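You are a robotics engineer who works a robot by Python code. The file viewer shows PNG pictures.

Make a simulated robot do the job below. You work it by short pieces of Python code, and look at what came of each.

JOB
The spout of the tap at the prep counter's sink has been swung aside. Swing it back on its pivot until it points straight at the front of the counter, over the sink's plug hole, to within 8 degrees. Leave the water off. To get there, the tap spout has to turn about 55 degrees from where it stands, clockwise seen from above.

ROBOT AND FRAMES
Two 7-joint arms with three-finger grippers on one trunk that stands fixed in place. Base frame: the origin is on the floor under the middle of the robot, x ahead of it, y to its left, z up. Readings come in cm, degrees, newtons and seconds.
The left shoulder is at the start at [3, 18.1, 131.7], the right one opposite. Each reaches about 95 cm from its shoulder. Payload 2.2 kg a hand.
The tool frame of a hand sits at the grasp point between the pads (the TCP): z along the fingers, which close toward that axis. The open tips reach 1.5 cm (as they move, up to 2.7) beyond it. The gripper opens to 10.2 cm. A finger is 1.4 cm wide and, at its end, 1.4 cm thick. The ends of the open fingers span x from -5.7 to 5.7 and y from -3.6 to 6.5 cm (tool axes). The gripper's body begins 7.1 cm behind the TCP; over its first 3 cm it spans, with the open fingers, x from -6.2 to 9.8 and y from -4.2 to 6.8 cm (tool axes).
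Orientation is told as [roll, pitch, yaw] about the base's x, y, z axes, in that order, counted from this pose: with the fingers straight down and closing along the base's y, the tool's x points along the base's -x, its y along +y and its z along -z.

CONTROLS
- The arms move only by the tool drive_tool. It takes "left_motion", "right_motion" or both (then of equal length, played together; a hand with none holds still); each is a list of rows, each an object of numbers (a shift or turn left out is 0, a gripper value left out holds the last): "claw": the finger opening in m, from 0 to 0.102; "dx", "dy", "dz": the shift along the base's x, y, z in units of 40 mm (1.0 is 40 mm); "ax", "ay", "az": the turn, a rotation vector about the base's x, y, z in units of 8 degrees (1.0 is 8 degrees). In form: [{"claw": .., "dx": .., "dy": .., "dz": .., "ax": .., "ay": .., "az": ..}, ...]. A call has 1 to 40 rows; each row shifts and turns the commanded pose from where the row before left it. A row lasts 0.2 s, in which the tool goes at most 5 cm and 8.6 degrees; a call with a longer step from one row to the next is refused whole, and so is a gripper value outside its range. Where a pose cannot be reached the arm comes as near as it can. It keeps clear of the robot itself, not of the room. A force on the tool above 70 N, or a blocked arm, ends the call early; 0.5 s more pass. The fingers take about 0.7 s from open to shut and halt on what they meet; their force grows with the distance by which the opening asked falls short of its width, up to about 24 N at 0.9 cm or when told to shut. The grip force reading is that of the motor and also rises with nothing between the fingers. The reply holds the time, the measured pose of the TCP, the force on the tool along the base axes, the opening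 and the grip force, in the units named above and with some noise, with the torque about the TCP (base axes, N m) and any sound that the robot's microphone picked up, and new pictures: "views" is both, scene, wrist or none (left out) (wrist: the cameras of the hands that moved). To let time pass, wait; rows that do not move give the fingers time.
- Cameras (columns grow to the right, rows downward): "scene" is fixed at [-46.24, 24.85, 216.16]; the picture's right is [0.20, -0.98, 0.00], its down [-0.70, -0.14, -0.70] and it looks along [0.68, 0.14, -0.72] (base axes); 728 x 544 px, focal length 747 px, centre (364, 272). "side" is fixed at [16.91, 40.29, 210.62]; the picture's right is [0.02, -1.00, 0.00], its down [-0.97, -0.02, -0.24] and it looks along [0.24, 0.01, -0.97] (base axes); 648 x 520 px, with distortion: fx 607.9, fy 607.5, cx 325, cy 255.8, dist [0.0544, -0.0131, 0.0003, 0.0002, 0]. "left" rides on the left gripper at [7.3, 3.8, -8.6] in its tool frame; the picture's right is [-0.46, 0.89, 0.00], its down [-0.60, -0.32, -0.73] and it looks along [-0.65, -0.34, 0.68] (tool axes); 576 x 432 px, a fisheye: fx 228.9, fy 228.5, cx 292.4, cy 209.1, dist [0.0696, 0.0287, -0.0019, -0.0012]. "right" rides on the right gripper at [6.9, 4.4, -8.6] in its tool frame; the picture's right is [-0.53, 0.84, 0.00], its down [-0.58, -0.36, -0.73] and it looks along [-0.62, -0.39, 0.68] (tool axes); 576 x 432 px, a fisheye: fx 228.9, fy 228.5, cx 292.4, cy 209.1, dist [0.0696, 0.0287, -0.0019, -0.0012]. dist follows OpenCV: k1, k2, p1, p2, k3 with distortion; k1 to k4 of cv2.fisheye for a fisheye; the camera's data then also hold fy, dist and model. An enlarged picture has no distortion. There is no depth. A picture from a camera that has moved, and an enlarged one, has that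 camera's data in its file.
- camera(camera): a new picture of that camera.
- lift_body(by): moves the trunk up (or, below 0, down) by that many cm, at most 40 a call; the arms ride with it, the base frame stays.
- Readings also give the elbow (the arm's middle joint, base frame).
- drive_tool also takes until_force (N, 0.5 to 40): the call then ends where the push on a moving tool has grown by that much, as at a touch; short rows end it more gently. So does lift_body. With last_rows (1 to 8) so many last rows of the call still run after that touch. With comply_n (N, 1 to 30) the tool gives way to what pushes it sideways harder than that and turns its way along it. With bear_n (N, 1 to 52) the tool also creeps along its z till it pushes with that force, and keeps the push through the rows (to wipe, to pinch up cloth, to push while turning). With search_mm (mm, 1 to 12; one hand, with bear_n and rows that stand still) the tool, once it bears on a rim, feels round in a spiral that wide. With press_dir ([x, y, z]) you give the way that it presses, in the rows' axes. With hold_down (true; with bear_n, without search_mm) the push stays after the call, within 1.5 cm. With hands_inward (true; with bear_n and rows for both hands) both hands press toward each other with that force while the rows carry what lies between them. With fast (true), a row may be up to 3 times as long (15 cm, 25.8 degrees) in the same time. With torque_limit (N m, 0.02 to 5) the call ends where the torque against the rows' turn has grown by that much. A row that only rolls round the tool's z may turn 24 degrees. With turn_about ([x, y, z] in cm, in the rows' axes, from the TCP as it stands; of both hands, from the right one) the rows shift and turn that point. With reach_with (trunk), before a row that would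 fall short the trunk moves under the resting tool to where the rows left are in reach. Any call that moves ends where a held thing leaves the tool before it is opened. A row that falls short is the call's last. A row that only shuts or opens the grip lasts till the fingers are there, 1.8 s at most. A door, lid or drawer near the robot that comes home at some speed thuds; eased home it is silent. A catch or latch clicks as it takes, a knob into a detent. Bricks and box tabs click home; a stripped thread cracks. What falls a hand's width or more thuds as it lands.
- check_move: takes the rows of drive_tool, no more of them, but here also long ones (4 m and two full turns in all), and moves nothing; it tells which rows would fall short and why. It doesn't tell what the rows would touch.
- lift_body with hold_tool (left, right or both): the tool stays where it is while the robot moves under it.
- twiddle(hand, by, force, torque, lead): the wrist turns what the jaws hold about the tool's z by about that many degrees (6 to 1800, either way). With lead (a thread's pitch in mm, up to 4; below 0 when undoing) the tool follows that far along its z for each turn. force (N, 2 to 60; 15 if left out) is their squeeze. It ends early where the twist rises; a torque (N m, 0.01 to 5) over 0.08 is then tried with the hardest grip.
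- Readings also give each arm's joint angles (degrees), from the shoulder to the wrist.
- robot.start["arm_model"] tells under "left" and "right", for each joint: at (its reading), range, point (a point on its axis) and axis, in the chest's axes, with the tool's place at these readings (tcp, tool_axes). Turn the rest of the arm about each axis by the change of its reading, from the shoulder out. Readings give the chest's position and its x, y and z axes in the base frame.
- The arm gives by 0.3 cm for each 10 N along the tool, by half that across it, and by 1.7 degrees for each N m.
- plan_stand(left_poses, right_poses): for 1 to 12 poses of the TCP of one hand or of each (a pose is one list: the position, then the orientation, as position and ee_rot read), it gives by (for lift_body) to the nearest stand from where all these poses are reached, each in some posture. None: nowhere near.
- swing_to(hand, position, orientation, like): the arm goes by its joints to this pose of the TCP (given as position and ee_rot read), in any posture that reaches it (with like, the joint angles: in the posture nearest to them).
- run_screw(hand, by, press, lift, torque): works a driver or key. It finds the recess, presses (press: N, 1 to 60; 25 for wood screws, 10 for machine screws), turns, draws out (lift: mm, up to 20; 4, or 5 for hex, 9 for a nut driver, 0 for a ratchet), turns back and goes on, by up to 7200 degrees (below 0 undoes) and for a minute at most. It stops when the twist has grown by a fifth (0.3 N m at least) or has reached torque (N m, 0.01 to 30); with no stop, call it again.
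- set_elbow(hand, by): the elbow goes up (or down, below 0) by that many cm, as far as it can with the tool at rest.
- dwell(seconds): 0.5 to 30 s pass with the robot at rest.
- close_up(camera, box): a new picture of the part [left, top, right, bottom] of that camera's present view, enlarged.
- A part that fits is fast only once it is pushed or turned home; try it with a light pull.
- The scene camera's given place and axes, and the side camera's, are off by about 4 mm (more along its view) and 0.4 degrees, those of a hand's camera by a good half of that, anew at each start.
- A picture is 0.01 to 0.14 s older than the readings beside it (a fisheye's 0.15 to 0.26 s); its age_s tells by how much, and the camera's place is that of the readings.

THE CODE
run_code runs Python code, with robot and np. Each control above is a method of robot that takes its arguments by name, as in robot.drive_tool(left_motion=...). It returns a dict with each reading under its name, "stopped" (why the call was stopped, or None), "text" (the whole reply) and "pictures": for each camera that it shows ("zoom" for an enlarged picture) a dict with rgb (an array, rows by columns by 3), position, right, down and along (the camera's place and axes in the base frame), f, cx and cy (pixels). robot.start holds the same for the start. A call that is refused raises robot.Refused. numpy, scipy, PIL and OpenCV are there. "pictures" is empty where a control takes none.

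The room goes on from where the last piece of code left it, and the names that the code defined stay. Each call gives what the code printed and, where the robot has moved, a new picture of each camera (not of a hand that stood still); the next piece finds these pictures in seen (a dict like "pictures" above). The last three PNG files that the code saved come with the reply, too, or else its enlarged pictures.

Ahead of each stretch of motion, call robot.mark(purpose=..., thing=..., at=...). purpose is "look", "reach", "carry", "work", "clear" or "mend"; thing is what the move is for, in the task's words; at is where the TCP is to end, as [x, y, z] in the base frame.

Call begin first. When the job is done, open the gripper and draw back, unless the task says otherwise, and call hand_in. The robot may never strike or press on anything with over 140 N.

Request:
begin()

```text
The code runs in /workdir/runs/start0.
t: 0.0
left_position: [41.9, 48.3, 128.81]
left_ee_rot: [-0.1, 0.1, -0.1]
left_force: [-0.6, 0.0, -0.5]
left_ft_torque: [-0.02, -0.04, 0.01]
left_finger_gap: 9.98
left_finger_force: 0.0
left_joint angles: [28.8, 8.1, 2.8, 96.7, -19.6, 63.7, -21.3]
left_elbow: [11.94, 34.95, 164.05]
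right_position: [48.53, 9.44, 136.46]
right_ee_rot: [0.0, 0.1, 0.0]
right_force: [0.8, 0.3, 0.0]
right_ft_torque: [0.0, 0.0, 0.02]
right_finger_gap: 9.97
right_finger_force: 0.1
right_joint angles: [-37.8, 32.7, 4.4, 78.4, -16.1, 77.5, 43.1]
right_elbow: [22.51, -14.19, 163.35]
trunk travel left (down, up): [-40.1, 13.9]
chest position: [0.37, 0.14, 131.61]
chest axes: [[1.0, 0.0004, -0.0027], [-0.0004, 1.0, -0.0018], [0.0027, 0.0018, 1.0]]
at 0 s; pictures: scene, right, left, side
```

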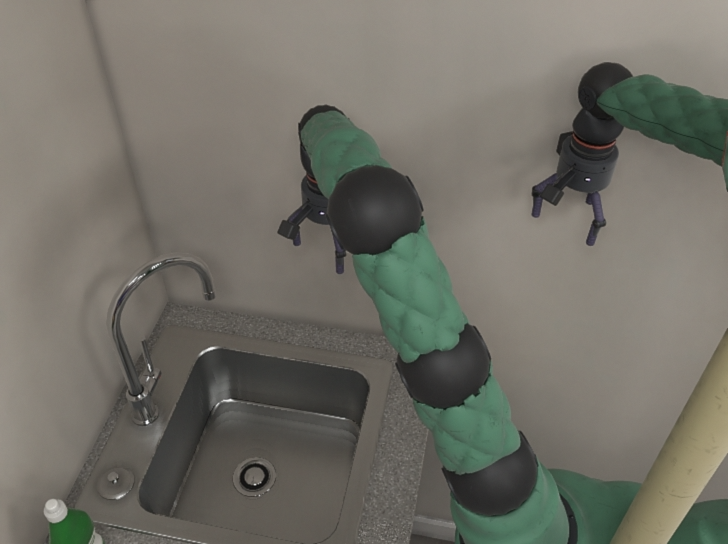

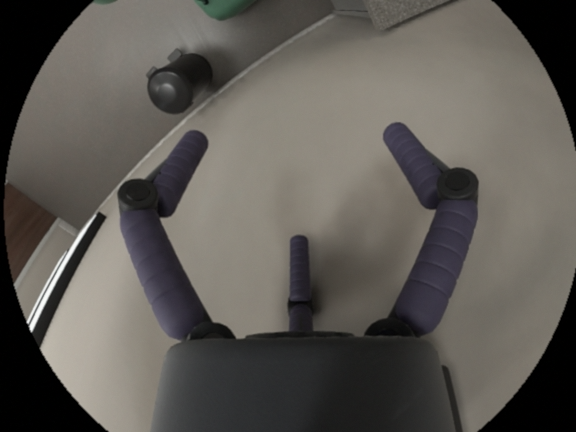

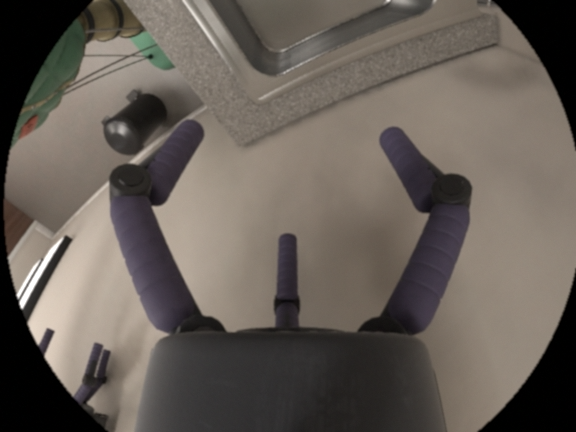

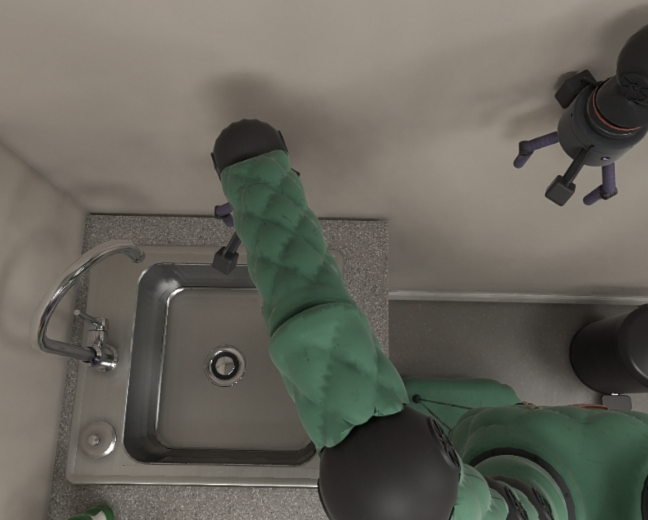

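```python
from PIL import Image
import json
print(robot.start.keys())
print(robot.start["arm_model"])
for k,v in robot.start['pictures'].items():
    print(k,{a:b for a,b in v.items() if a!='rgb'})
z1=robot.close_up(camera='scene',box=[60,230,310,500])
z2=robot.close_up(camera='side',box=[10,200,270,420])
for n,z in (('z1',z1),('z2',z2)):
    p=z['pictures']['zoom']
    print({a:b for a,b in p.items() if a!='rgb'},p['rgb'].shape)
    Image.fromarray(p['rgb']).save(n+'.png')
```

```text
dict_keys(['stopped', 'text', 't', 'left_position', 'left_ee_rot', 'left_force', 'left_ft_torque', 'left_finger_gap', 'left_finger_force', 'left_joint angles', 'left_elbow', 'right_position', 'right_ee_rot', 'right_force', 'right_ft_torque', 'right_finger_gap', 'right_finger_force', 'right_joint angles', 'right_elbow', 'trunk travel left (down, up)', 'chest position', 'chest axes', 'pictures', 'arm_model'])
{'left': {'at': [28.77, 8.15, 2.79, 96.7, -19.59, 63.67, -21.35], 'range': [[-129.0, 129.0], [-84.0, 118.0], [-26.0, 95.0], [2.0, 147.0], [-164.0, 164.0], [-115.0, 115.0], [-172.0, 172.0]], 'point': [[2.69, 12.17, -15.57], [2.65, 17.89, 0.17], [4.93, 25.41, 17.16], [11.27, 34.73, 32.58], [21.53, 40.11, 30.95], [41.19, 47.81, 20.63], [41.22, 47.83, 13.63]], 'axis': [[-0.0025, 0.3412, 0.94], [-0.4804, 0.824, -0.3004], [-0.4804, 0.824, -0.3004], [-0.4804, 0.824, -0.3004], [-0.8366, -0.3277, 0.4391], [-0.3643, 0.9313, 0.0009], [-0.0043, -0.0026, 1.0]], 'slides': [False, False, False, False, False, False, False], 'tcp': [41.29, 47.87, -2.22], 'tool_axes': [[-1.0, -0.0004, -0.0043], [-0.0004, 1.0, 0.0026], [0.0043, 0.0026, -1.0]]}, 'right': {'at': [-37.8, 32.65, 4.42, 78.38, -16.12, 77.54, 43.05], 'range': [[-129.0, 129.0], [-84.0, 118.0], [-26.0, 95.0], [2.0, 147.0], [-164.0, 164.0], [-115.0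, 115.0], [-172.0, 172.0]], 'point': [[2.69, -12.59, -15.62], [2.65, -18.36, 0.11], [10.59, -17.98, 17.06], [21.86, -14.1, 31.98], [31.04, -6.96, 33.22], [47.82, 8.73, 28.27], [47.85, 8.75, 21.27]], 'axis': [[0.0025, 0.3446, -0.9388], [-0.6136, 0.7418, 0.2707], [-0.6136, 0.7418, 0.2707], [-0.6136, 0.7418, 0.2707], [0.714, 0.6676, -0.2109], [-0.6831, 0.7303, -0.0008], [0.0041, 0.0028, -1.0]], 'slides': [False, False, False, False, False, False, False], 'tcp': [47.91, 8.79, 5.42], 'tool_axes': [[-1.0, -0.0005, -0.0041], [-0.0005, 1.0, 0.0028], [0.0041, 0.0028, -1.0]]}}
scene {'position': array([-46.24,  24.85, 216.16]), 'right': array([ 0.1982, -0.9802,  0.    ]), 'down': array([-0.7021, -0.142 , -0.6978]), 'along': array([ 0.6839,  0.1383, -0.7163]), 'f': 747.3, 'cx': 364.0, 'cy': 272.0, 'age_s': 0.098}
right {'position': array([ 41.77,  13.61, 145.  ]), 'right': array([5.344e-01, 8.452e-01, 5.000e-04]), 'down': array([ 0.5765, -0.3649,  0.7312]), 'along': array([ 0.6181, -0.3904, -0.6822]), 'f': 228.9, 'cx': 292.4, 'cy': 209.1, 'fy': 228.5, 'dist': array([ 0.0696,  0.0287, -0.0019, -0.0012]), 'model': 'fisheye', 'age_s': 0.217}
left {'position': array([ 34.71,  52.17, 137.31]), 'right': array([ 0.4646,  0.8856, -0.002 ]), 'down': array([ 0.6058, -0.3161,  0.7301]), 'along': array([ 0.646 , -0.3404, -0.6833]), 'f': 228.9, 'cx': 292.4, 'cy': 209.1, 'fy': 228.5, 'dist': array([ 0.0696,  0.0287, -0.0019, -0.0012]), 'model': 'fisheye', 'age_s': 0.196}
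side {'position': array([ 16.91,  40.29, 210.62]), 'right': array([ 0.0222, -0.9998,  0.    ]), 'down': array([-0.971 , -0.0216, -0.2381]), 'along': array([ 0.2381,  0.0053, -0.9712]), 'f': 607.9, 'cx': 325.0, 'cy': 255.8, 'fy': 607.5, 'dist': array([ 0.0544, -0.0131,  0.0003,  0.0002,  0.    ]), 'model': 'radial', 'age_s': 0.088}
{'position': array([-46.24,  24.85, 216.16]), 'right': array([ 0.1982, -0.9802,  0.    ]), 'down': array([-0.7021, -0.142 , -0.6978]), 'along': array([ 0.6839,  0.1383, -0.7163]), 'f': 1505.7, 'cx': 724.7, 'cy': 84.6, 'age_s': 0.098} (544, 728, 3)
{'position': array([ 16.91,  40.29, 210.62]), 'right': array([ 0.0222, -0.9998,  0.    ]), 'down': array([-0.971 , -0.0216, -0.2381]), 'along': array([ 0.2381,  0.0053, -0.9712]), 'f': 1440.0, 'cx': 757.0, 'cy': 132.1, 'age_s': 0.088} (520, 648, 3)
at 0 s; pictures: z1.png, z2.png
```

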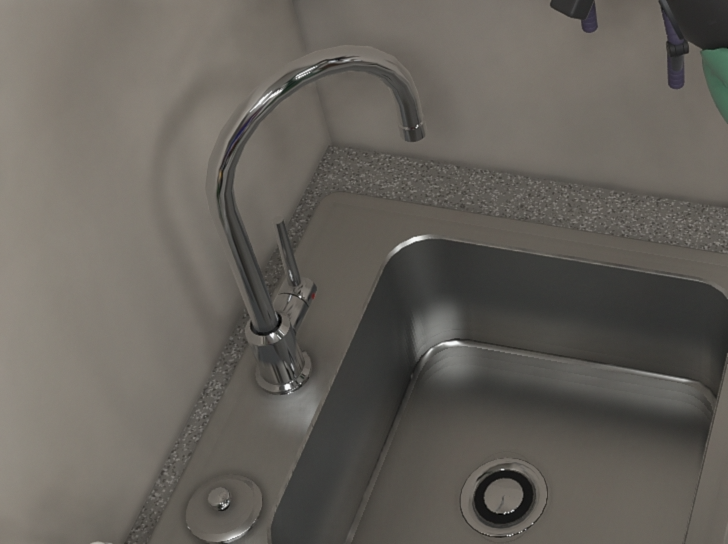

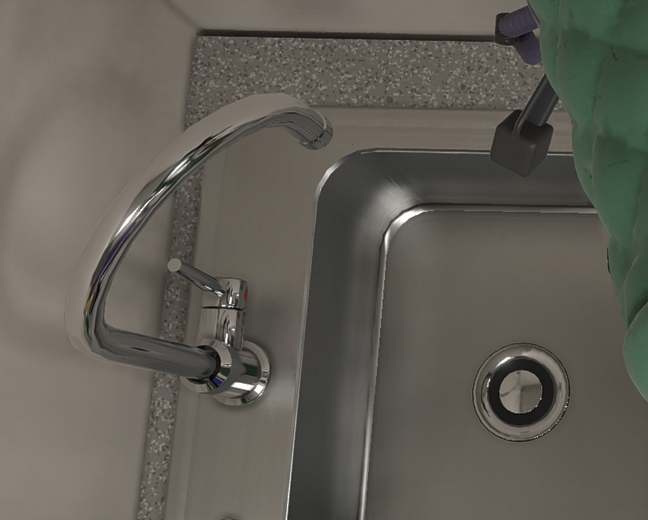

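```python
import cv2
def ray(p,u,v):
    if 'dist' in p and p.get('model')=='fisheye':
        K=np.array([[p['f'],0,p['cx']],[0,p['fy'],p['cy']],[0,0,1]])
        x,y=cv2.fisheye.undistortPoints(np.array([[[u,v]]],float),K,np.array(p['dist']))[0,0]
    elif 'dist' in p:
        K=np.array([[p['f'],0,p['cx']],[0,p['fy'],p['cy']],[0,0,1]])
        x,y=cv2.undistortPoints(np.array([[[u,v]]],float),K,np.array(p['dist']))[0,0]
    else:
        x,y=(u-p['cx'])/p['f'],(v-p['cy'])/p['f']
    d=np.array(p['along'])+x*np.array(p['right'])+y*np.array(p['down'])
    return np.array(p['position'],float),d/np.linalg.norm(d)
def proj(p,P):
    P=np.atleast_2d(np.array(P,float))-np.array(p['position'])
    c=np.stack([P@p['right'],P@p['down'],P@p['along']],1)
    if 'dist' in p:
        K=np.array([[p['f'],0,p['cx']],[0,p['fy'],p['cy']],[0,0,1]])
        if p.get('model')=='fisheye':
            return cv2.fisheye.projectPoints(c[None],np.zeros(3),np.zeros(3),K,np.array(p['dist']))[0][0]
        return cv2.projectPoints(c,np.zeros(3),np.zeros(3),K,np.array(p['dist']))[0][:,0]
    return np.stack([p['cx']+p['f']*c[:,0]/c[:,2],p['cy']+p['f']*c[:,1]/c[:,2]],1)
def tri(*rs):
    A=np.zeros((3,3));b=np.zeros(3)
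    for o,d in rs:
        M=np.eye(3)-np.outer(d,d);A+=M;b+=M@o
    P=np.linalg.solve(A,b)
    return P.round(2),[round(float(np.linalg.norm(np.cross(P-o,d))),2) for o,d in rs]
def onz(r,z):
    o,d=r;return (o+d*(z-o[2])/d[2]).round(2)
A=z1['pictures']['zoom'];B=z2['pictures']['zoom']
for n,a,b in [('tip',(414,136),(319,135)),('drain',(503,497),(521,392)),('collar',(266,327),(207,364)),('base',(284,372),(239,374)),('lever tip',(281,223),(175,265)),('corner',(331,146),(197,36))]:
    print(n,tri(ray(A,*a),ray(B,*b)))
z3=robot.close_up(camera='scene',box=[80,245,240,365])
z4=robot.close_up(camera='side',box=[10,230,190,380])
z5=robot.close_up(camera='scene',box=[85,330,215,440])
for n,z in (('z3',z3),('z4',z4),('z5',z5)):
    p=z['pictures']['zoom']
    Image.fromarray(p['rgb']).resize((p['rgb'].shape[1]*2,p['rgb'].shape[0]*2),Image.LANCZOS).save(n+'.png')
```

```text
tip (array([ 39.9 ,  71.44, 113.18]), [0.12, 0.12])
drain (array([24.69, 62.15, 76.99]), [0.08, 0.08])
collar (array([ 24.84,  82.27, 100.78]), [0.22, 0.22])
base (array([24.64, 82.13, 93.75]), [0.08, 0.08])
lever tip (array([ 31.3 ,  82.17, 108.29]), [0.08, 0.08])
corner (array([52.89, 88.68, 93.82]), [0.03, 0.03])
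at 0 s; pictures: z3.png, z4.png, z5.png
```

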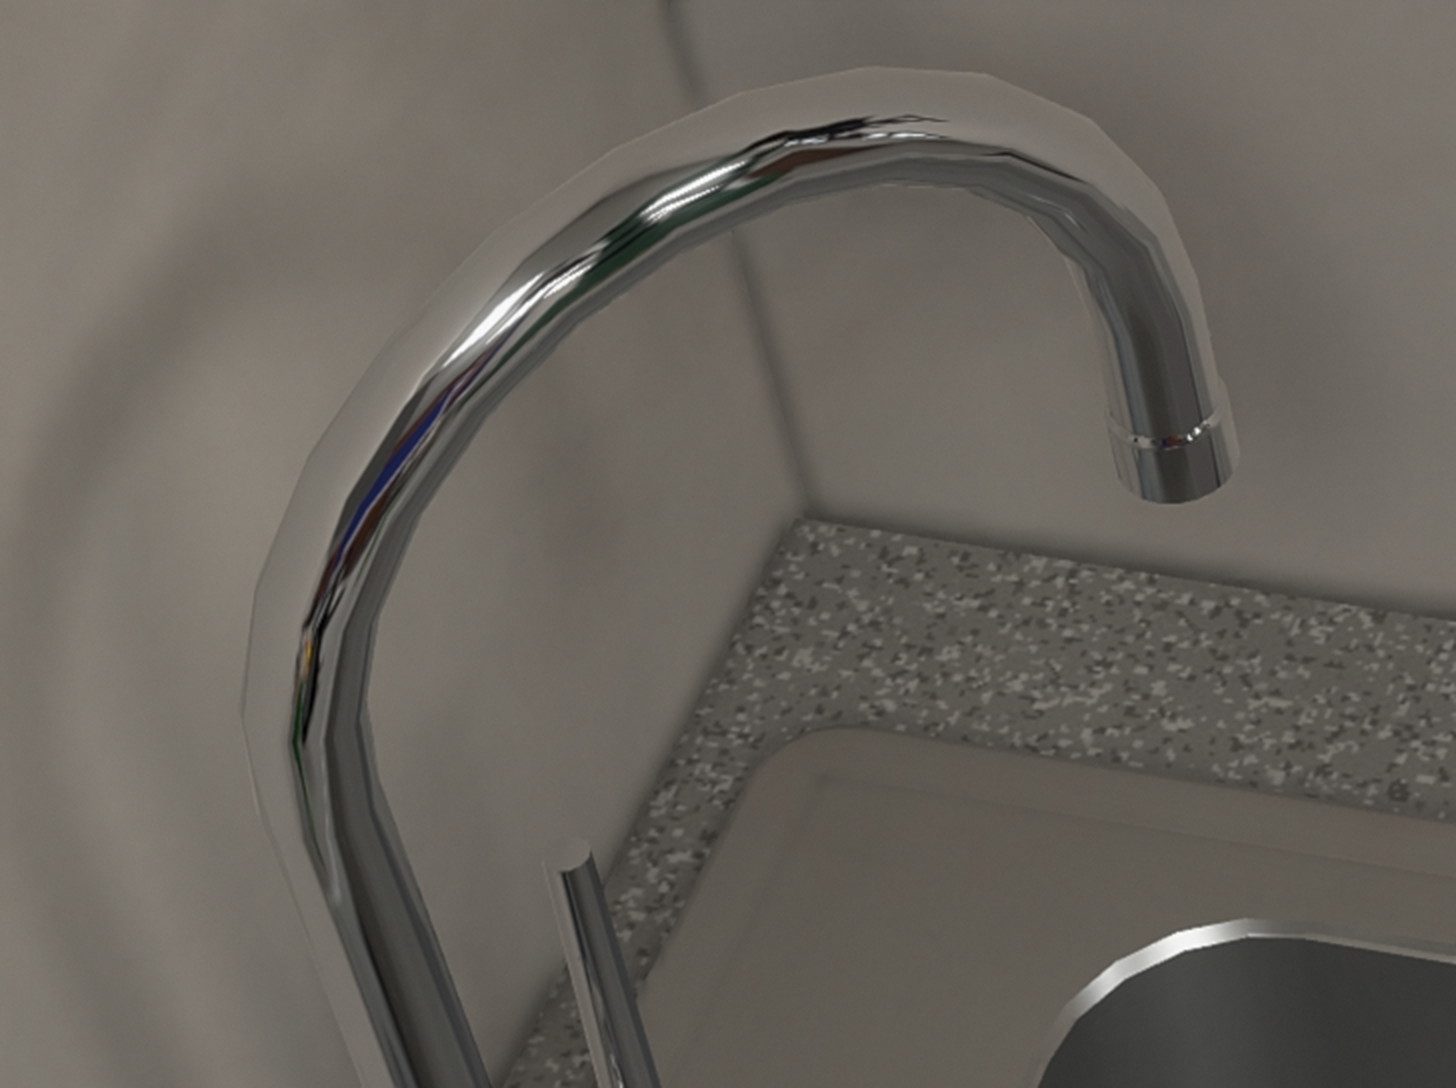

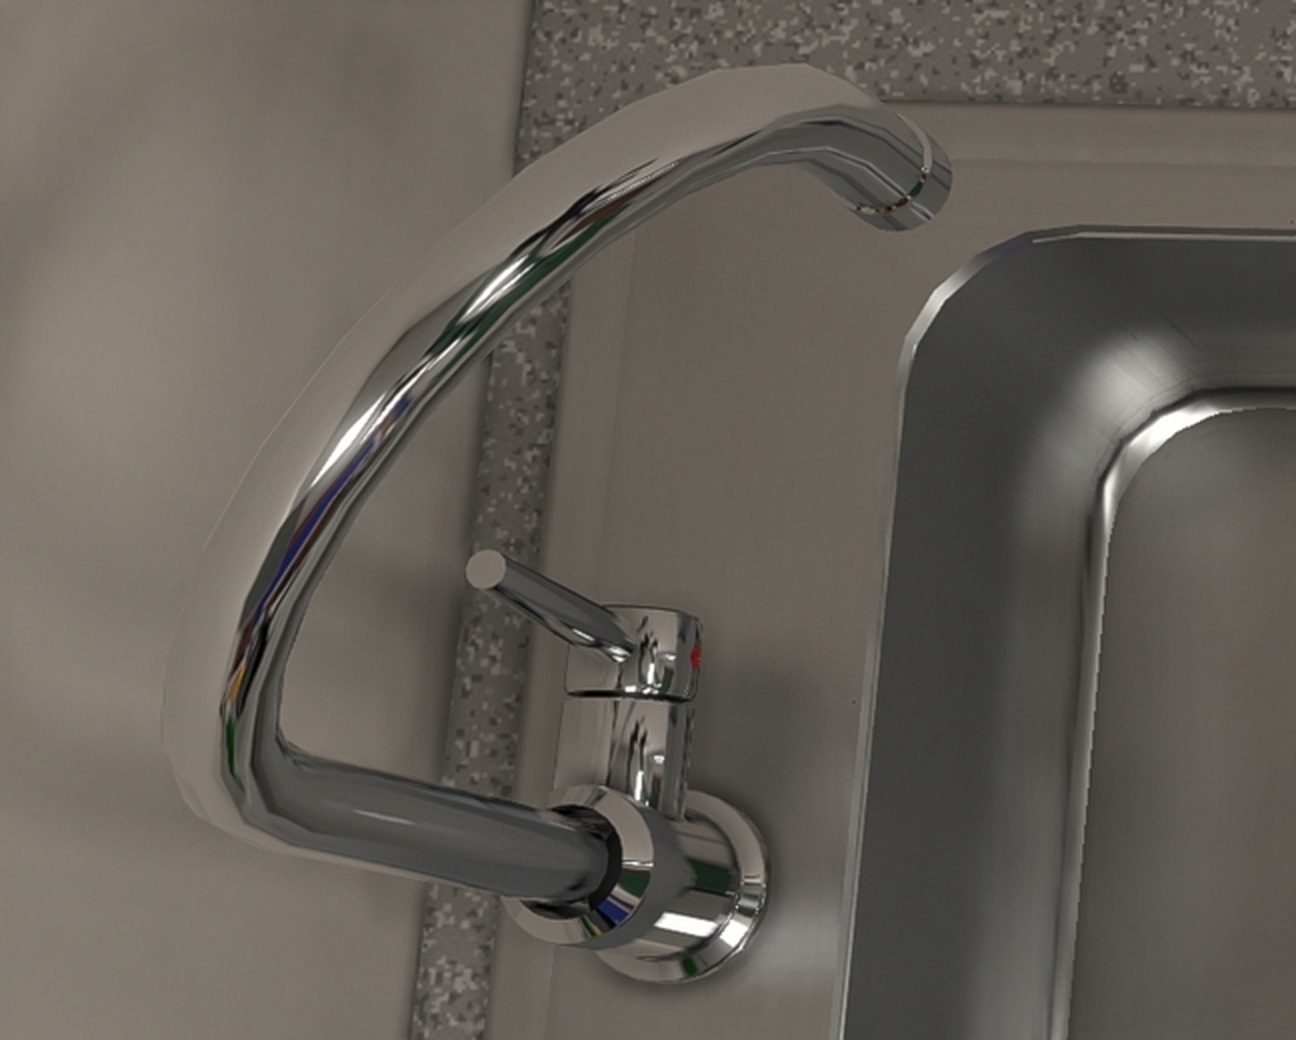

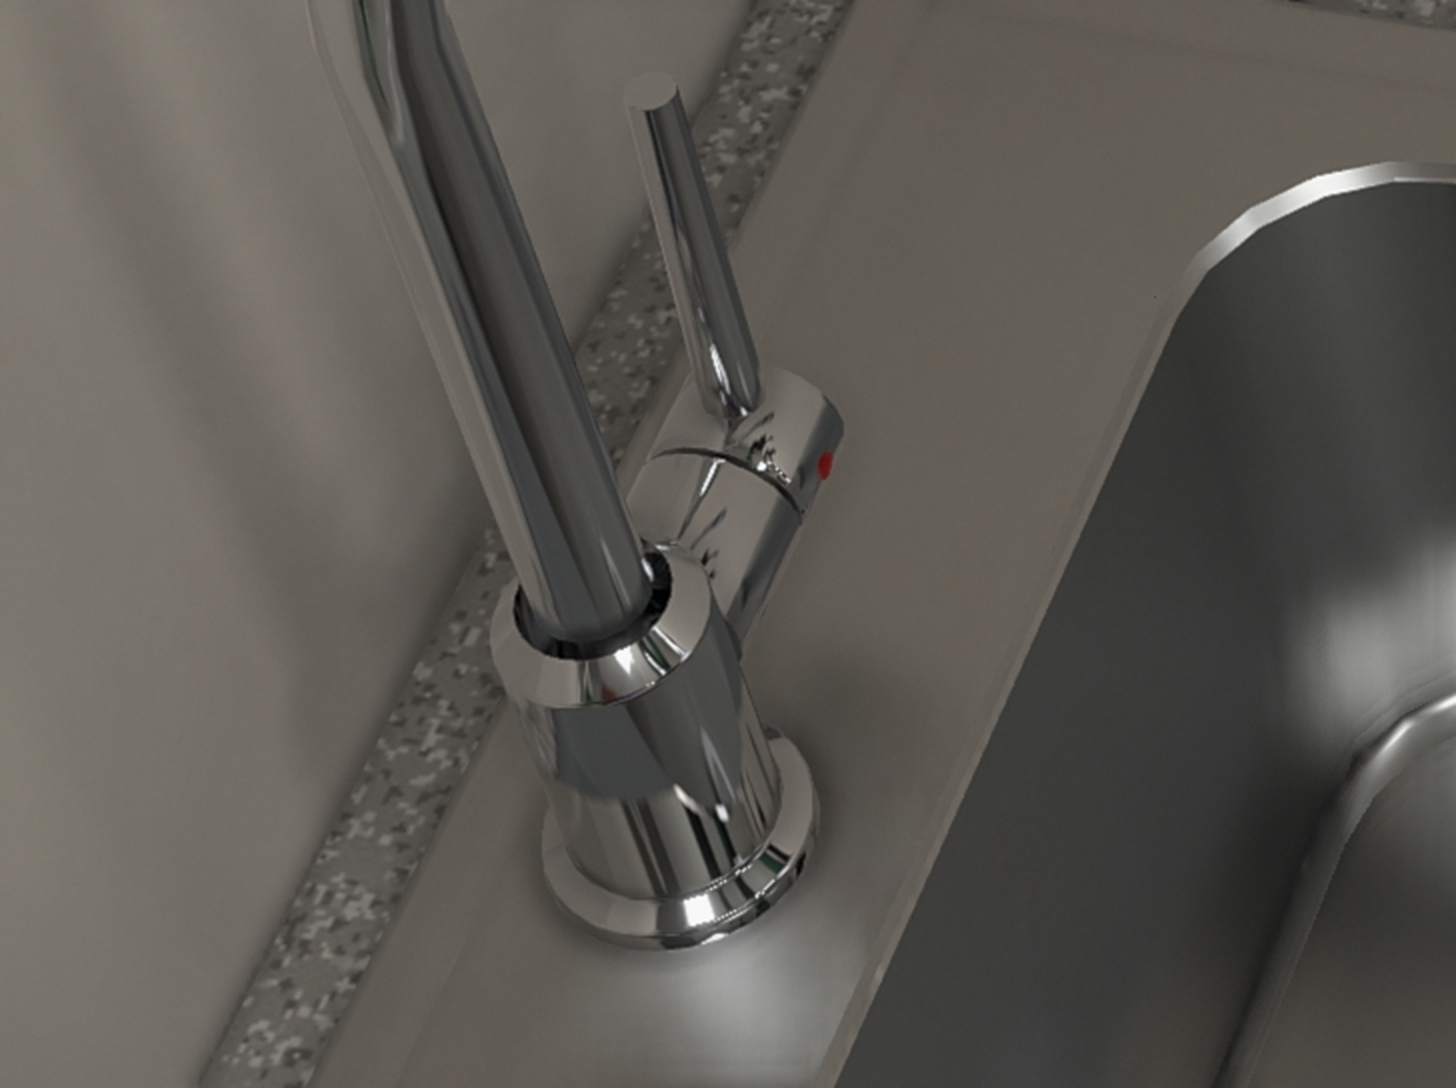

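```python
from scipy.optimize import least_squares
C=z3['pictures']['zoom'];D=z4['pictures']['zoom'];E=z5['pictures']['zoom']
print('tip',tri(ray(C,1176/2,458/2),ray(D,897/2,176/2)))
print('collar',tri(ray(E,593/2,597/2),ray(D,563/2,861/2)))
print('base',tri(ray(E,681/2,836/2),ray(D,675/2,885/2)))
def curve(px,py,ang,R,zc,ztip=113.3,n=200):
    d=np.array([np.cos(np.radians(ang)),np.sin(np.radians(ang))])
    pts=[(0,z) for z in np.linspace(101,zc,n)]+[(R-R*np.cos(t),zc+R*np.sin(t)) for t in np.linspace(0,np.pi,2*n)]+[(2*R,z) for z in np.linspace(zc,ztip,n//4)]
    return np.array([[px+r*d[0],py+r*d[1],z] for r,z in pts])
edges=[(C,[(243,715),(257,585),(310,455),(390,340),(495,230),(615,148),(740,92),(875,66),(990,76),(1090,120),(1155,190),(1200,275),(490,1080),(380,785),(366,700),(378,612),(420,510),(490,415),(578,325),(680,255),(790,203),(885,185),(965,190),(1030,220),(1070,265),(1092,330),(365,1085)]),
(D,[(163,740),(172,640),(205,545),(265,440),(350,325),(450,228),(545,155),(640,100),(725,70),(805,65),(282,680),(310,595),(360,505),(430,415),(510,330),(600,250),(690,193),(750,165),(420,780),(500,798),(400,877),(480,893)])]
def res(x):
    c=curve(*x[:5]);out=[]
    for p,l in edges:
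        for u,v in l:
            o,d=ray(p,u/2,v/2)
            out.append(np.linalg.norm(np.cross(c-o,d),axis=1).min()-x[5])
    return out
s=least_squares(res,[24.7,82.2,-35,9.3,117,1.15]);print(s.x,np.round(s.fun,2))
S=robot.start['pictures']['side']
for uv in [(88,214),(387,220),(387,340),(52,480),(70,483),(315,487),(136,290),(124,440)]:
    print(uv,onz(ray(S,*uv),93.7))
```

```text
tip (array([ 40.12,  71.62, 113.47]), [0.05, 0.05])
collar (array([ 24.78,  82.26, 101.54]), [0.04, 0.04])
base (array([24.77, 82.23, 93.57]), [0.08, 0.08])
[ 24.74199732  82.19183242 -34.94094791   9.2999173  118.33024818
   1.10435264] [-0.    0.03  0.03  0.01  0.06  0.04  0.04  0.03  0.01  0.01 -0.06  0.07
 -0.02 -0.07 -0.05 -0.08 -0.08 -0.01 -0.01  0.03 -0.01  0.01  0.01  0.03
  0.02  0.02  0.02 -0.12 -0.12 -0.06 -0.03  0.04  0.01 -0.02 -0.03 -0.02
  0.01  0.08  0.03  0.    0.04  0.05  0.    0.   -0.08  0.05  0.08 -0.01
  0.02]
(88, 214) [53.13 88.47 93.7 ]
(387, 220) [53.26 28.65 93.7 ]
(387, 340) [29.25 28.71 93.7 ]
(52, 480) [ 3.18 88.85 93.7 ]
(70, 483) [ 2.71 85.61 93.7 ]
(315, 487) [ 2.7  41.78 93.7 ]
(136, 290) [37.92 77.5  93.7 ]
(124, 440) [10.12 76.86 93.7 ]
at 0 s; pictures: none, as the robot has not moved
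```

```python
piv=np.array([24.75,82.21]);ang0=-34.9;R=9.3;zt=127.6
def gpose(a,piv=piv,r=R,off=0.6):
    a_=np.radians(a);d=np.array([np.cos(a_),np.sin(a_)]);n=np.array([-d[1],d[0]])
    return piv+r*d-off*n
def rows_from(P,Y):
    return [dict(dx=float(b[0]-a[0])/4,dy=float(b[1]-a[1])/4,dz=float(b[2]-a[2])/4,az=float(y1-y0)/8) for a,b,y0,y1 in zip(P[:-1],P[1:],Y[:-1],Y[1:])]
p0=np.array(robot.start['left_position']);g=gpose(ang0);print(g,gpose(-90))
hov=np.array([*g,133.5])
t=np.linspace(0,1,15);sm=t*t*(3-2*t)
c1=p0+[-2,6,5];c2=hov+[1.5,-4.5,4]
P=[(1-u)**3*p0+3*u*(1-u)**2*c1+3*u*u*(1-u)*c2+u**3*hov for u in sm]
Y=-0.1+(ang0+0.1)*sm
print(np.round(P,1))
r1=rows_from(P,Y)
r2=rows_from([hov,[*g,zt]],[0,0])
aa=np.linspace(ang0,-90,12)
r3=rows_from([[*gpose(a),zt] for a in aa],aa)
print(robot.check_move(left_motion=r1+r2+r3+[dict(dz=2)])['text'])
print(robot.plan_stand(left_poses=[[*hov,0,0,ang0],[*g,zt,0,0,ang0],[*gpose(-90),zt,0,0,-90]])['text'])
```

```text
[32.03412492 76.39695225] [24.15 72.91]
[[ 41.9  48.3 128.8]
 [ 41.8  48.6 129. ]
 [ 41.5  49.4 129.6]
 [ 41.   50.9 130.5]
 [ 40.3  53.  131.6]
 [ 39.3  55.9 132.7]
 [ 38.1  59.3 133.7]
 [ 36.8  62.9 134.5]
 [ 35.5  66.5 135. ]
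 [ 34.4  69.7 135.2]
 [ 33.4  72.4 135. ]
 [ 32.8  74.3 134.6]
 [ 32.3  75.5 134.1]
 [ 32.1  76.2 133.7]
 [ 32.   76.4 133.5]]
every row is in reach
by: 10.0
at 0 s; pictures: scene, side
```

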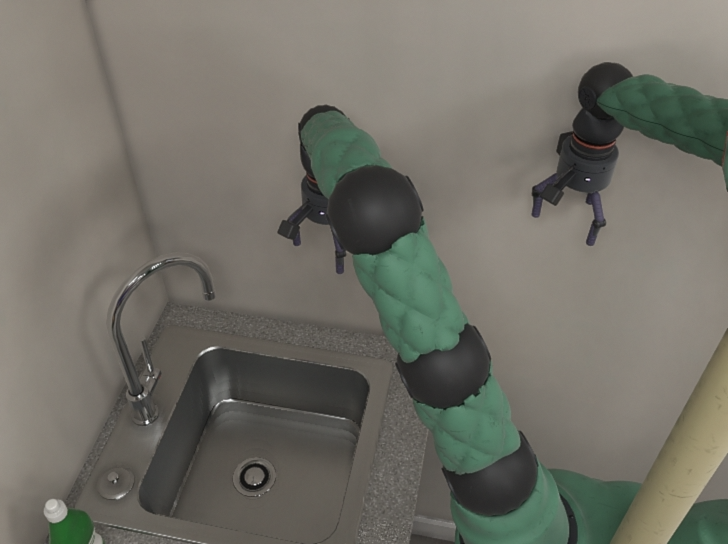

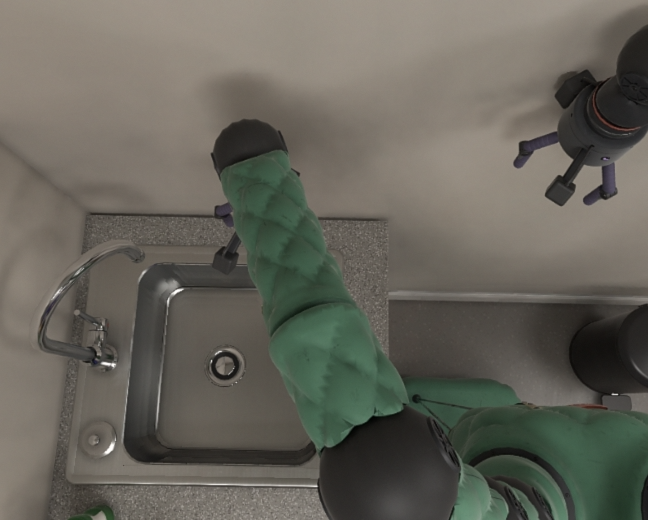

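```python
hov=np.array([*g,132.3])
c1=p0+[-2,6,4];c2=hov+[1.5,-4.5,3]
P=[(1-u)**3*p0+3*u*(1-u)**2*c1+3*u*u*(1-u)*c2+u**3*hov for u in sm]
r1=rows_from(P,Y)
robot.mark(purpose='reach',thing='tap spout',at=[float(g[0]),float(g[1]),zt])
r=robot.drive_tool(left_motion=r1)
print(r['text'])
```

```text
t: 4.3
left_position: [31.87, 76.45, 132.49]
left_ee_rot: [0.0, -0.1, -34.6]
left_force: [-0.2, 0.2, 0.8]
left_ft_torque: [0.02, -0.01, 0.01]
left_finger_gap: 9.98
left_finger_force: 0.0
left_joint angles: [58.2, 32.9, -8.6, 53.1, -10.2, 85.3, -93.6]
left_elbow: [14.0, 45.62, 155.07]
right_position: [48.54, 9.45, 136.46]
right_ee_rot: [-0.1, 0.1, 0.0]
right_force: [0.3, -0.3, 0.1]
right_ft_torque: [-0.01, 0.0, -0.02]
right_finger_gap: 9.97
right_finger_force: 0.1
right_joint angles: [-37.7, 32.6, 4.4, 78.4, -16.1, 77.6, 42.9]
right_elbow: [22.51, -14.19, 163.35]
left joints allow a turn about the tool's z of: [70.0, -260.0]
trunk travel left (down, up): [-40.1, 13.9]
chest position: [0.27, 0.4, 131.56]
chest axes: [[1.0, 0.0, -0.0025], [0.0, 1.0, -0.0027], [0.0025, 0.0027, 1.0]]
at 4 s; pictures: scene, left, side
```

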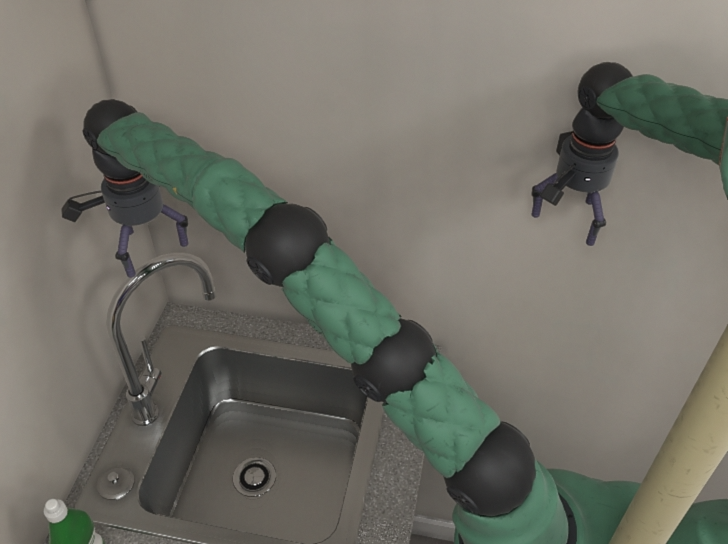

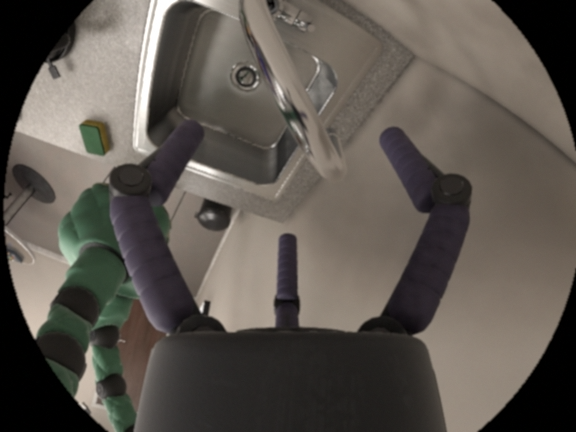

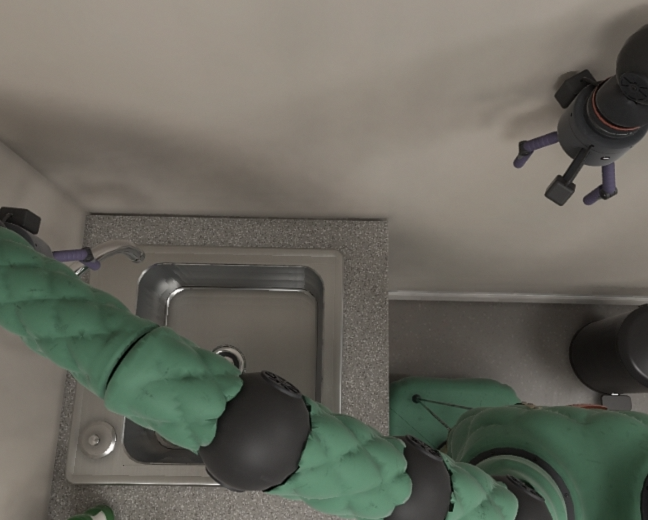

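```python
from PIL import ImageDraw
P0=robot.start['pictures']
print('bracket at start',tri(ray(P0['scene'],287,229),ray(P0['side'],226,260)),p0)
L=seen['left'];Lh=L
print({a:b for a,b in L.items() if a!='rgb'})
def overlay(p,pts,name,k=2):
    im=Image.fromarray(p['rgb']).resize((p['rgb'].shape[1]*k,p['rgb'].shape[0]*k),Image.LANCZOS);d=ImageDraw.Draw(im)
    for u,v in proj(p,pts): d.ellipse([u*k-2,v*k-2,u*k+2,v*k+2],fill='red')
    im.save(name)
pts=np.vstack([curve(*s.x[:5])[::12],[[24.69,62.15,76.99],[31.3,82.17,108.29],[52.89,88.68,93.82],[53.26,28.65,93.7]]])
z6=robot.close_up(camera='left',box=[170,0,400,190])['pictures']['zoom']
overlay(z6,pts,'o1.png')
z7=robot.close_up(camera='scene',box=[40,160,240,320])['pictures']['zoom']
tcp=np.array(r['left_position']);a=np.radians(r['left_ee_rot'][2]);tx=-np.array([np.cos(a),np.sin(a),0]);ty=np.array([-np.sin(a),np.cos(a),0])
tips=[tcp+5.7*(np.cos(b)*tx+np.sin(b)*ty)+[0,0,-0.8] for b in np.radians([90,210,330])]
overlay(z7,np.vstack([pts,tips]),'o2.png')
```

```text
bracket at start (array([ 33.51,  52.71, 139.57]), [0.17, 0.17]) [ 41.9   48.3  128.81]
{'position': array([ 28.28,  83.72, 141.  ]), 'right': array([0.8859, 0.4639, 0.0028]), 'down': array([ 0.3134, -0.603 ,  0.7336]), 'along': array([ 0.342 , -0.649 , -0.6796]), 'f': 228.9, 'cx': 292.4, 'cy': 209.1, 'fy': 228.5, 'dist': array([ 0.0696,  0.0287, -0.0019, -0.0012]), 'model': 'fisheye', 'age_s': 0.21}
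at 4 s; pictures: o1.png, o2.png
```

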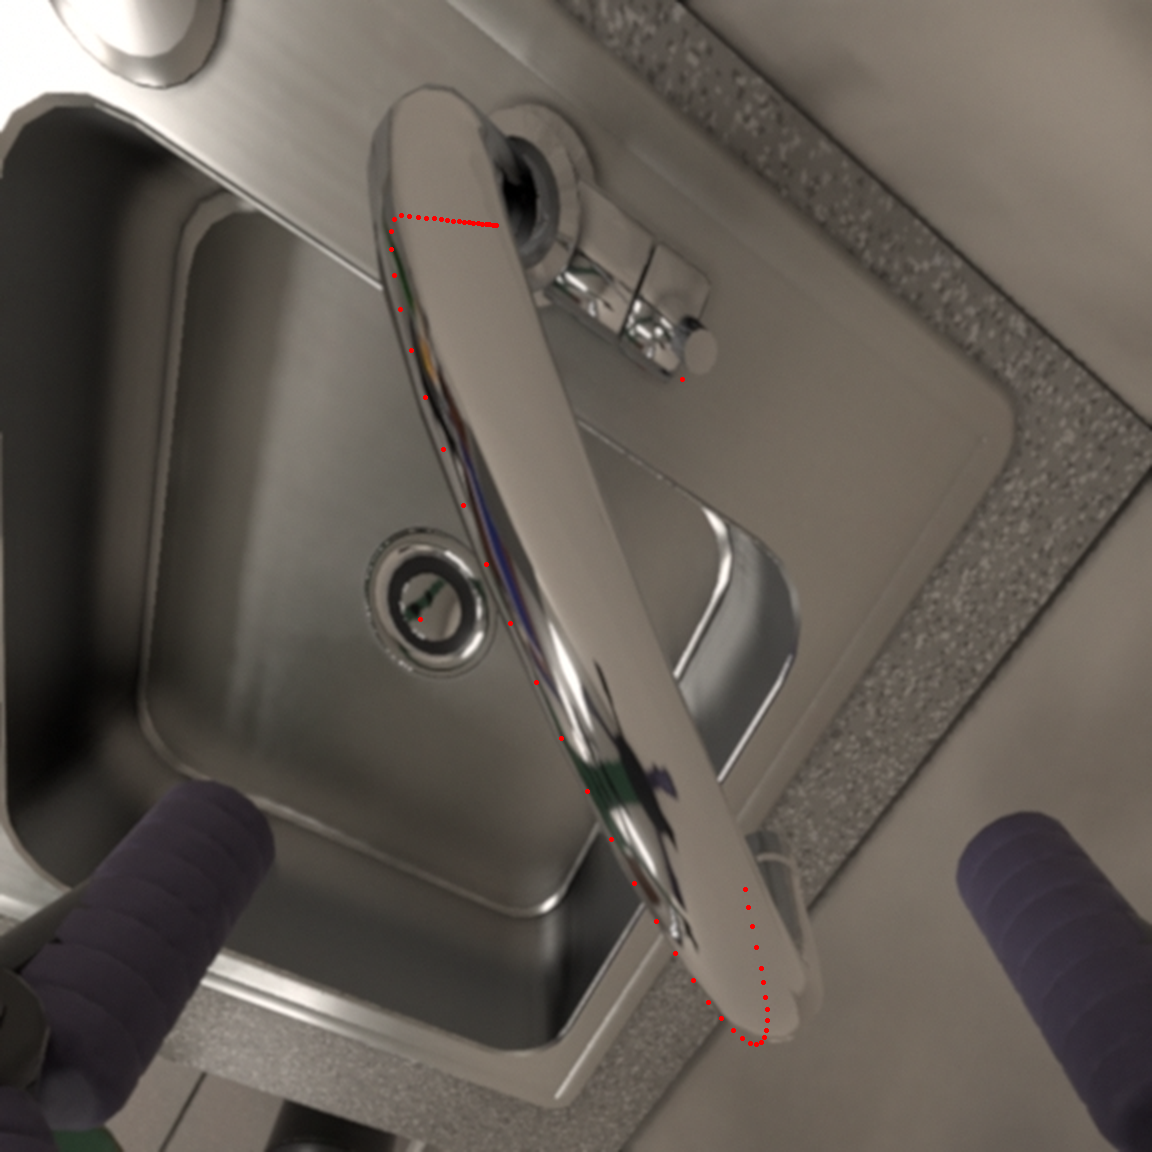

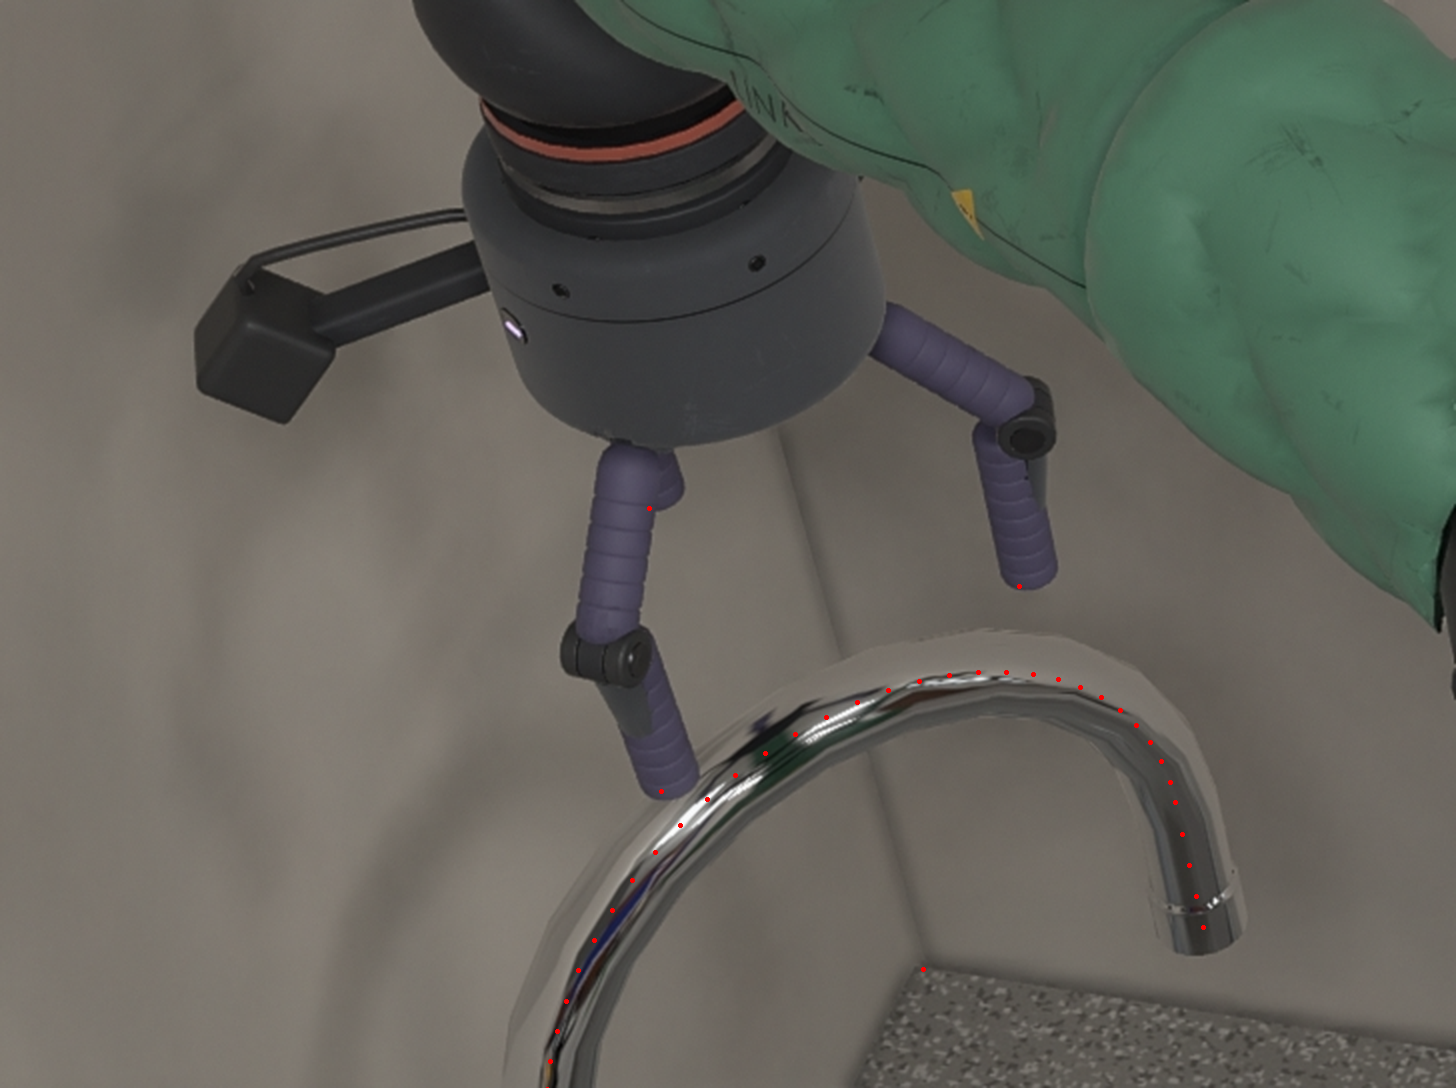

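```python
from scipy.spatial.transform import Rotation as Rot
print({a:b for a,b in z6.items() if a!='rgb'})
print('lever',onz(ray(z6,701/2,349/2),108.29),'drain',onz(ray(z6,431/2,606/2),77))
def adj(p,e):
    Rm=Rot.from_rotvec(np.radians(e[3:])).as_matrix();q=dict(p)
    q['position']=np.array(p['position'])+e[:3]
    for k in('right','down','along'):q[k]=Rm@np.array(p[k])
    return q
hedges=[(428,86),(385,112),(369,170),(384,300),(424,430),(470,548),(520,660),(570,765),(620,865),(680,965),(745,1030),(820,1000),(812,930),(715,770),(675,675),(625,555),(575,420),(535,315),(470,104)]
def perp(rr,Pt):
    o,d=rr;v=Pt-o;return v-(v@d)*d
tip0=[p0+5.7*np.array([-np.cos(b),np.sin(b),0])+[0,0,-0.8] for b in np.radians([90,210,330])]
pr=np.array(robot.start['right_position'])
tipr=[pr+5.7*np.array([-np.cos(b),np.sin(b),0])+[0,0,-0.8] for b in np.radians([90,210,330])]
zs=robot.close_up(camera='side',box=[490,110,640,230])['pictures']['zoom'];overlay(zs,tipr,'o3.png')
zs2=robot.close_up(camera='side',box=[20,200,160,312])['pictures']['zoom'];overlay(zs2,tips,'o4.png')
overlay(z6,tips,'o5.png')
def res2(x):
    es,ed,eh=x[6:12],x[12:18],x[18:24];lev,dr=x[24:27],x[27:30]
    c=curve(*x[:5]);out=[]
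    H=adj(z6,eh)
    for p,l in [(adj(C,es),edges[0][1]),(adj(D,ed),edges[1][1]),(H,hedges)]:
        for u,v in l:
            o,d=ray(p,u/2,v/2)
            out.append((np.linalg.norm(np.cross(c-o,d),axis=1).min()-x[5])/0.08)
    for rr,Pt,sg in [(ray(adj(E,es),652/2,91/2),lev,.06),(ray(adj(D,ed),485/2,569/2),lev,.06),(ray(H,701/2,349/2),lev,.06),
                  (ray(adj(A,es),503,497),dr,.15),(ray(adj(B,ed),521,392),dr,.15),(ray(H,431/2,606/2),dr,.15),
                  (ray(adj(z7,es),1029/2,562/2),tips[1]+[0,0,.3],.3),(ray(adj(z7,es),669/2,772/2),tips[2]+[0,0,.3],.3)]:
        out+=list(perp(rr,Pt)/sg)
    out+=list(es/0.45)+list(ed/0.45)+list(eh/0.25)
    return out
s2=least_squares(res2,np.r_[s.x,np.zeros(18),31.3,82.17,108.29,24.69,62.15,77],diff_step=None)
print(np.round(s2.x,2).reshape(-1,6),s2.cost)
print(np.round(np.sqrt(np.diag(np.linalg.inv(s2.jac.T@s2.jac)))[:6],2))
```

```text
{'position': array([ 28.28,  83.72, 141.  ]), 'right': array([0.8859, 0.4639, 0.0028]), 'down': array([ 0.3134, -0.603 ,  0.7336]), 'along': array([ 0.342 , -0.649 , -0.6796]), 'f': 417.7, 'cx': 309.4, 'cy': 570.3, 'age_s': 0.21}
lever [ 31.43  82.96 108.29] drain [25.07 63.27 77.  ]
[[ 2.5150e+01  8.2980e+01 -3.4890e+01  9.4100e+00  1.1689e+02  1.1200e+00]
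 [ 1.0000e-02 -5.0000e-02 -7.0000e-02 -5.0000e-02  1.4000e-01  1.8000e-01]
 [-4.0000e-02  6.0000e-02 -7.0000e-02  1.1000e-01 -1.2000e-01 -1.3000e-01]
 [ 1.1000e-01  1.2000e-01  2.0000e-01  1.0000e-02 -7.0000e-02 -1.0000e-02]
 [ 3.1720e+01  8.3040e+01  1.0713e+02  2.5120e+01  6.2700e+01  7.4970e+01]] 6.276501882251561
[0.2  0.2  0.23 0.05 0.27 0.01]
at 4 s; pictures: o3.png, o4.png, o5.png
```

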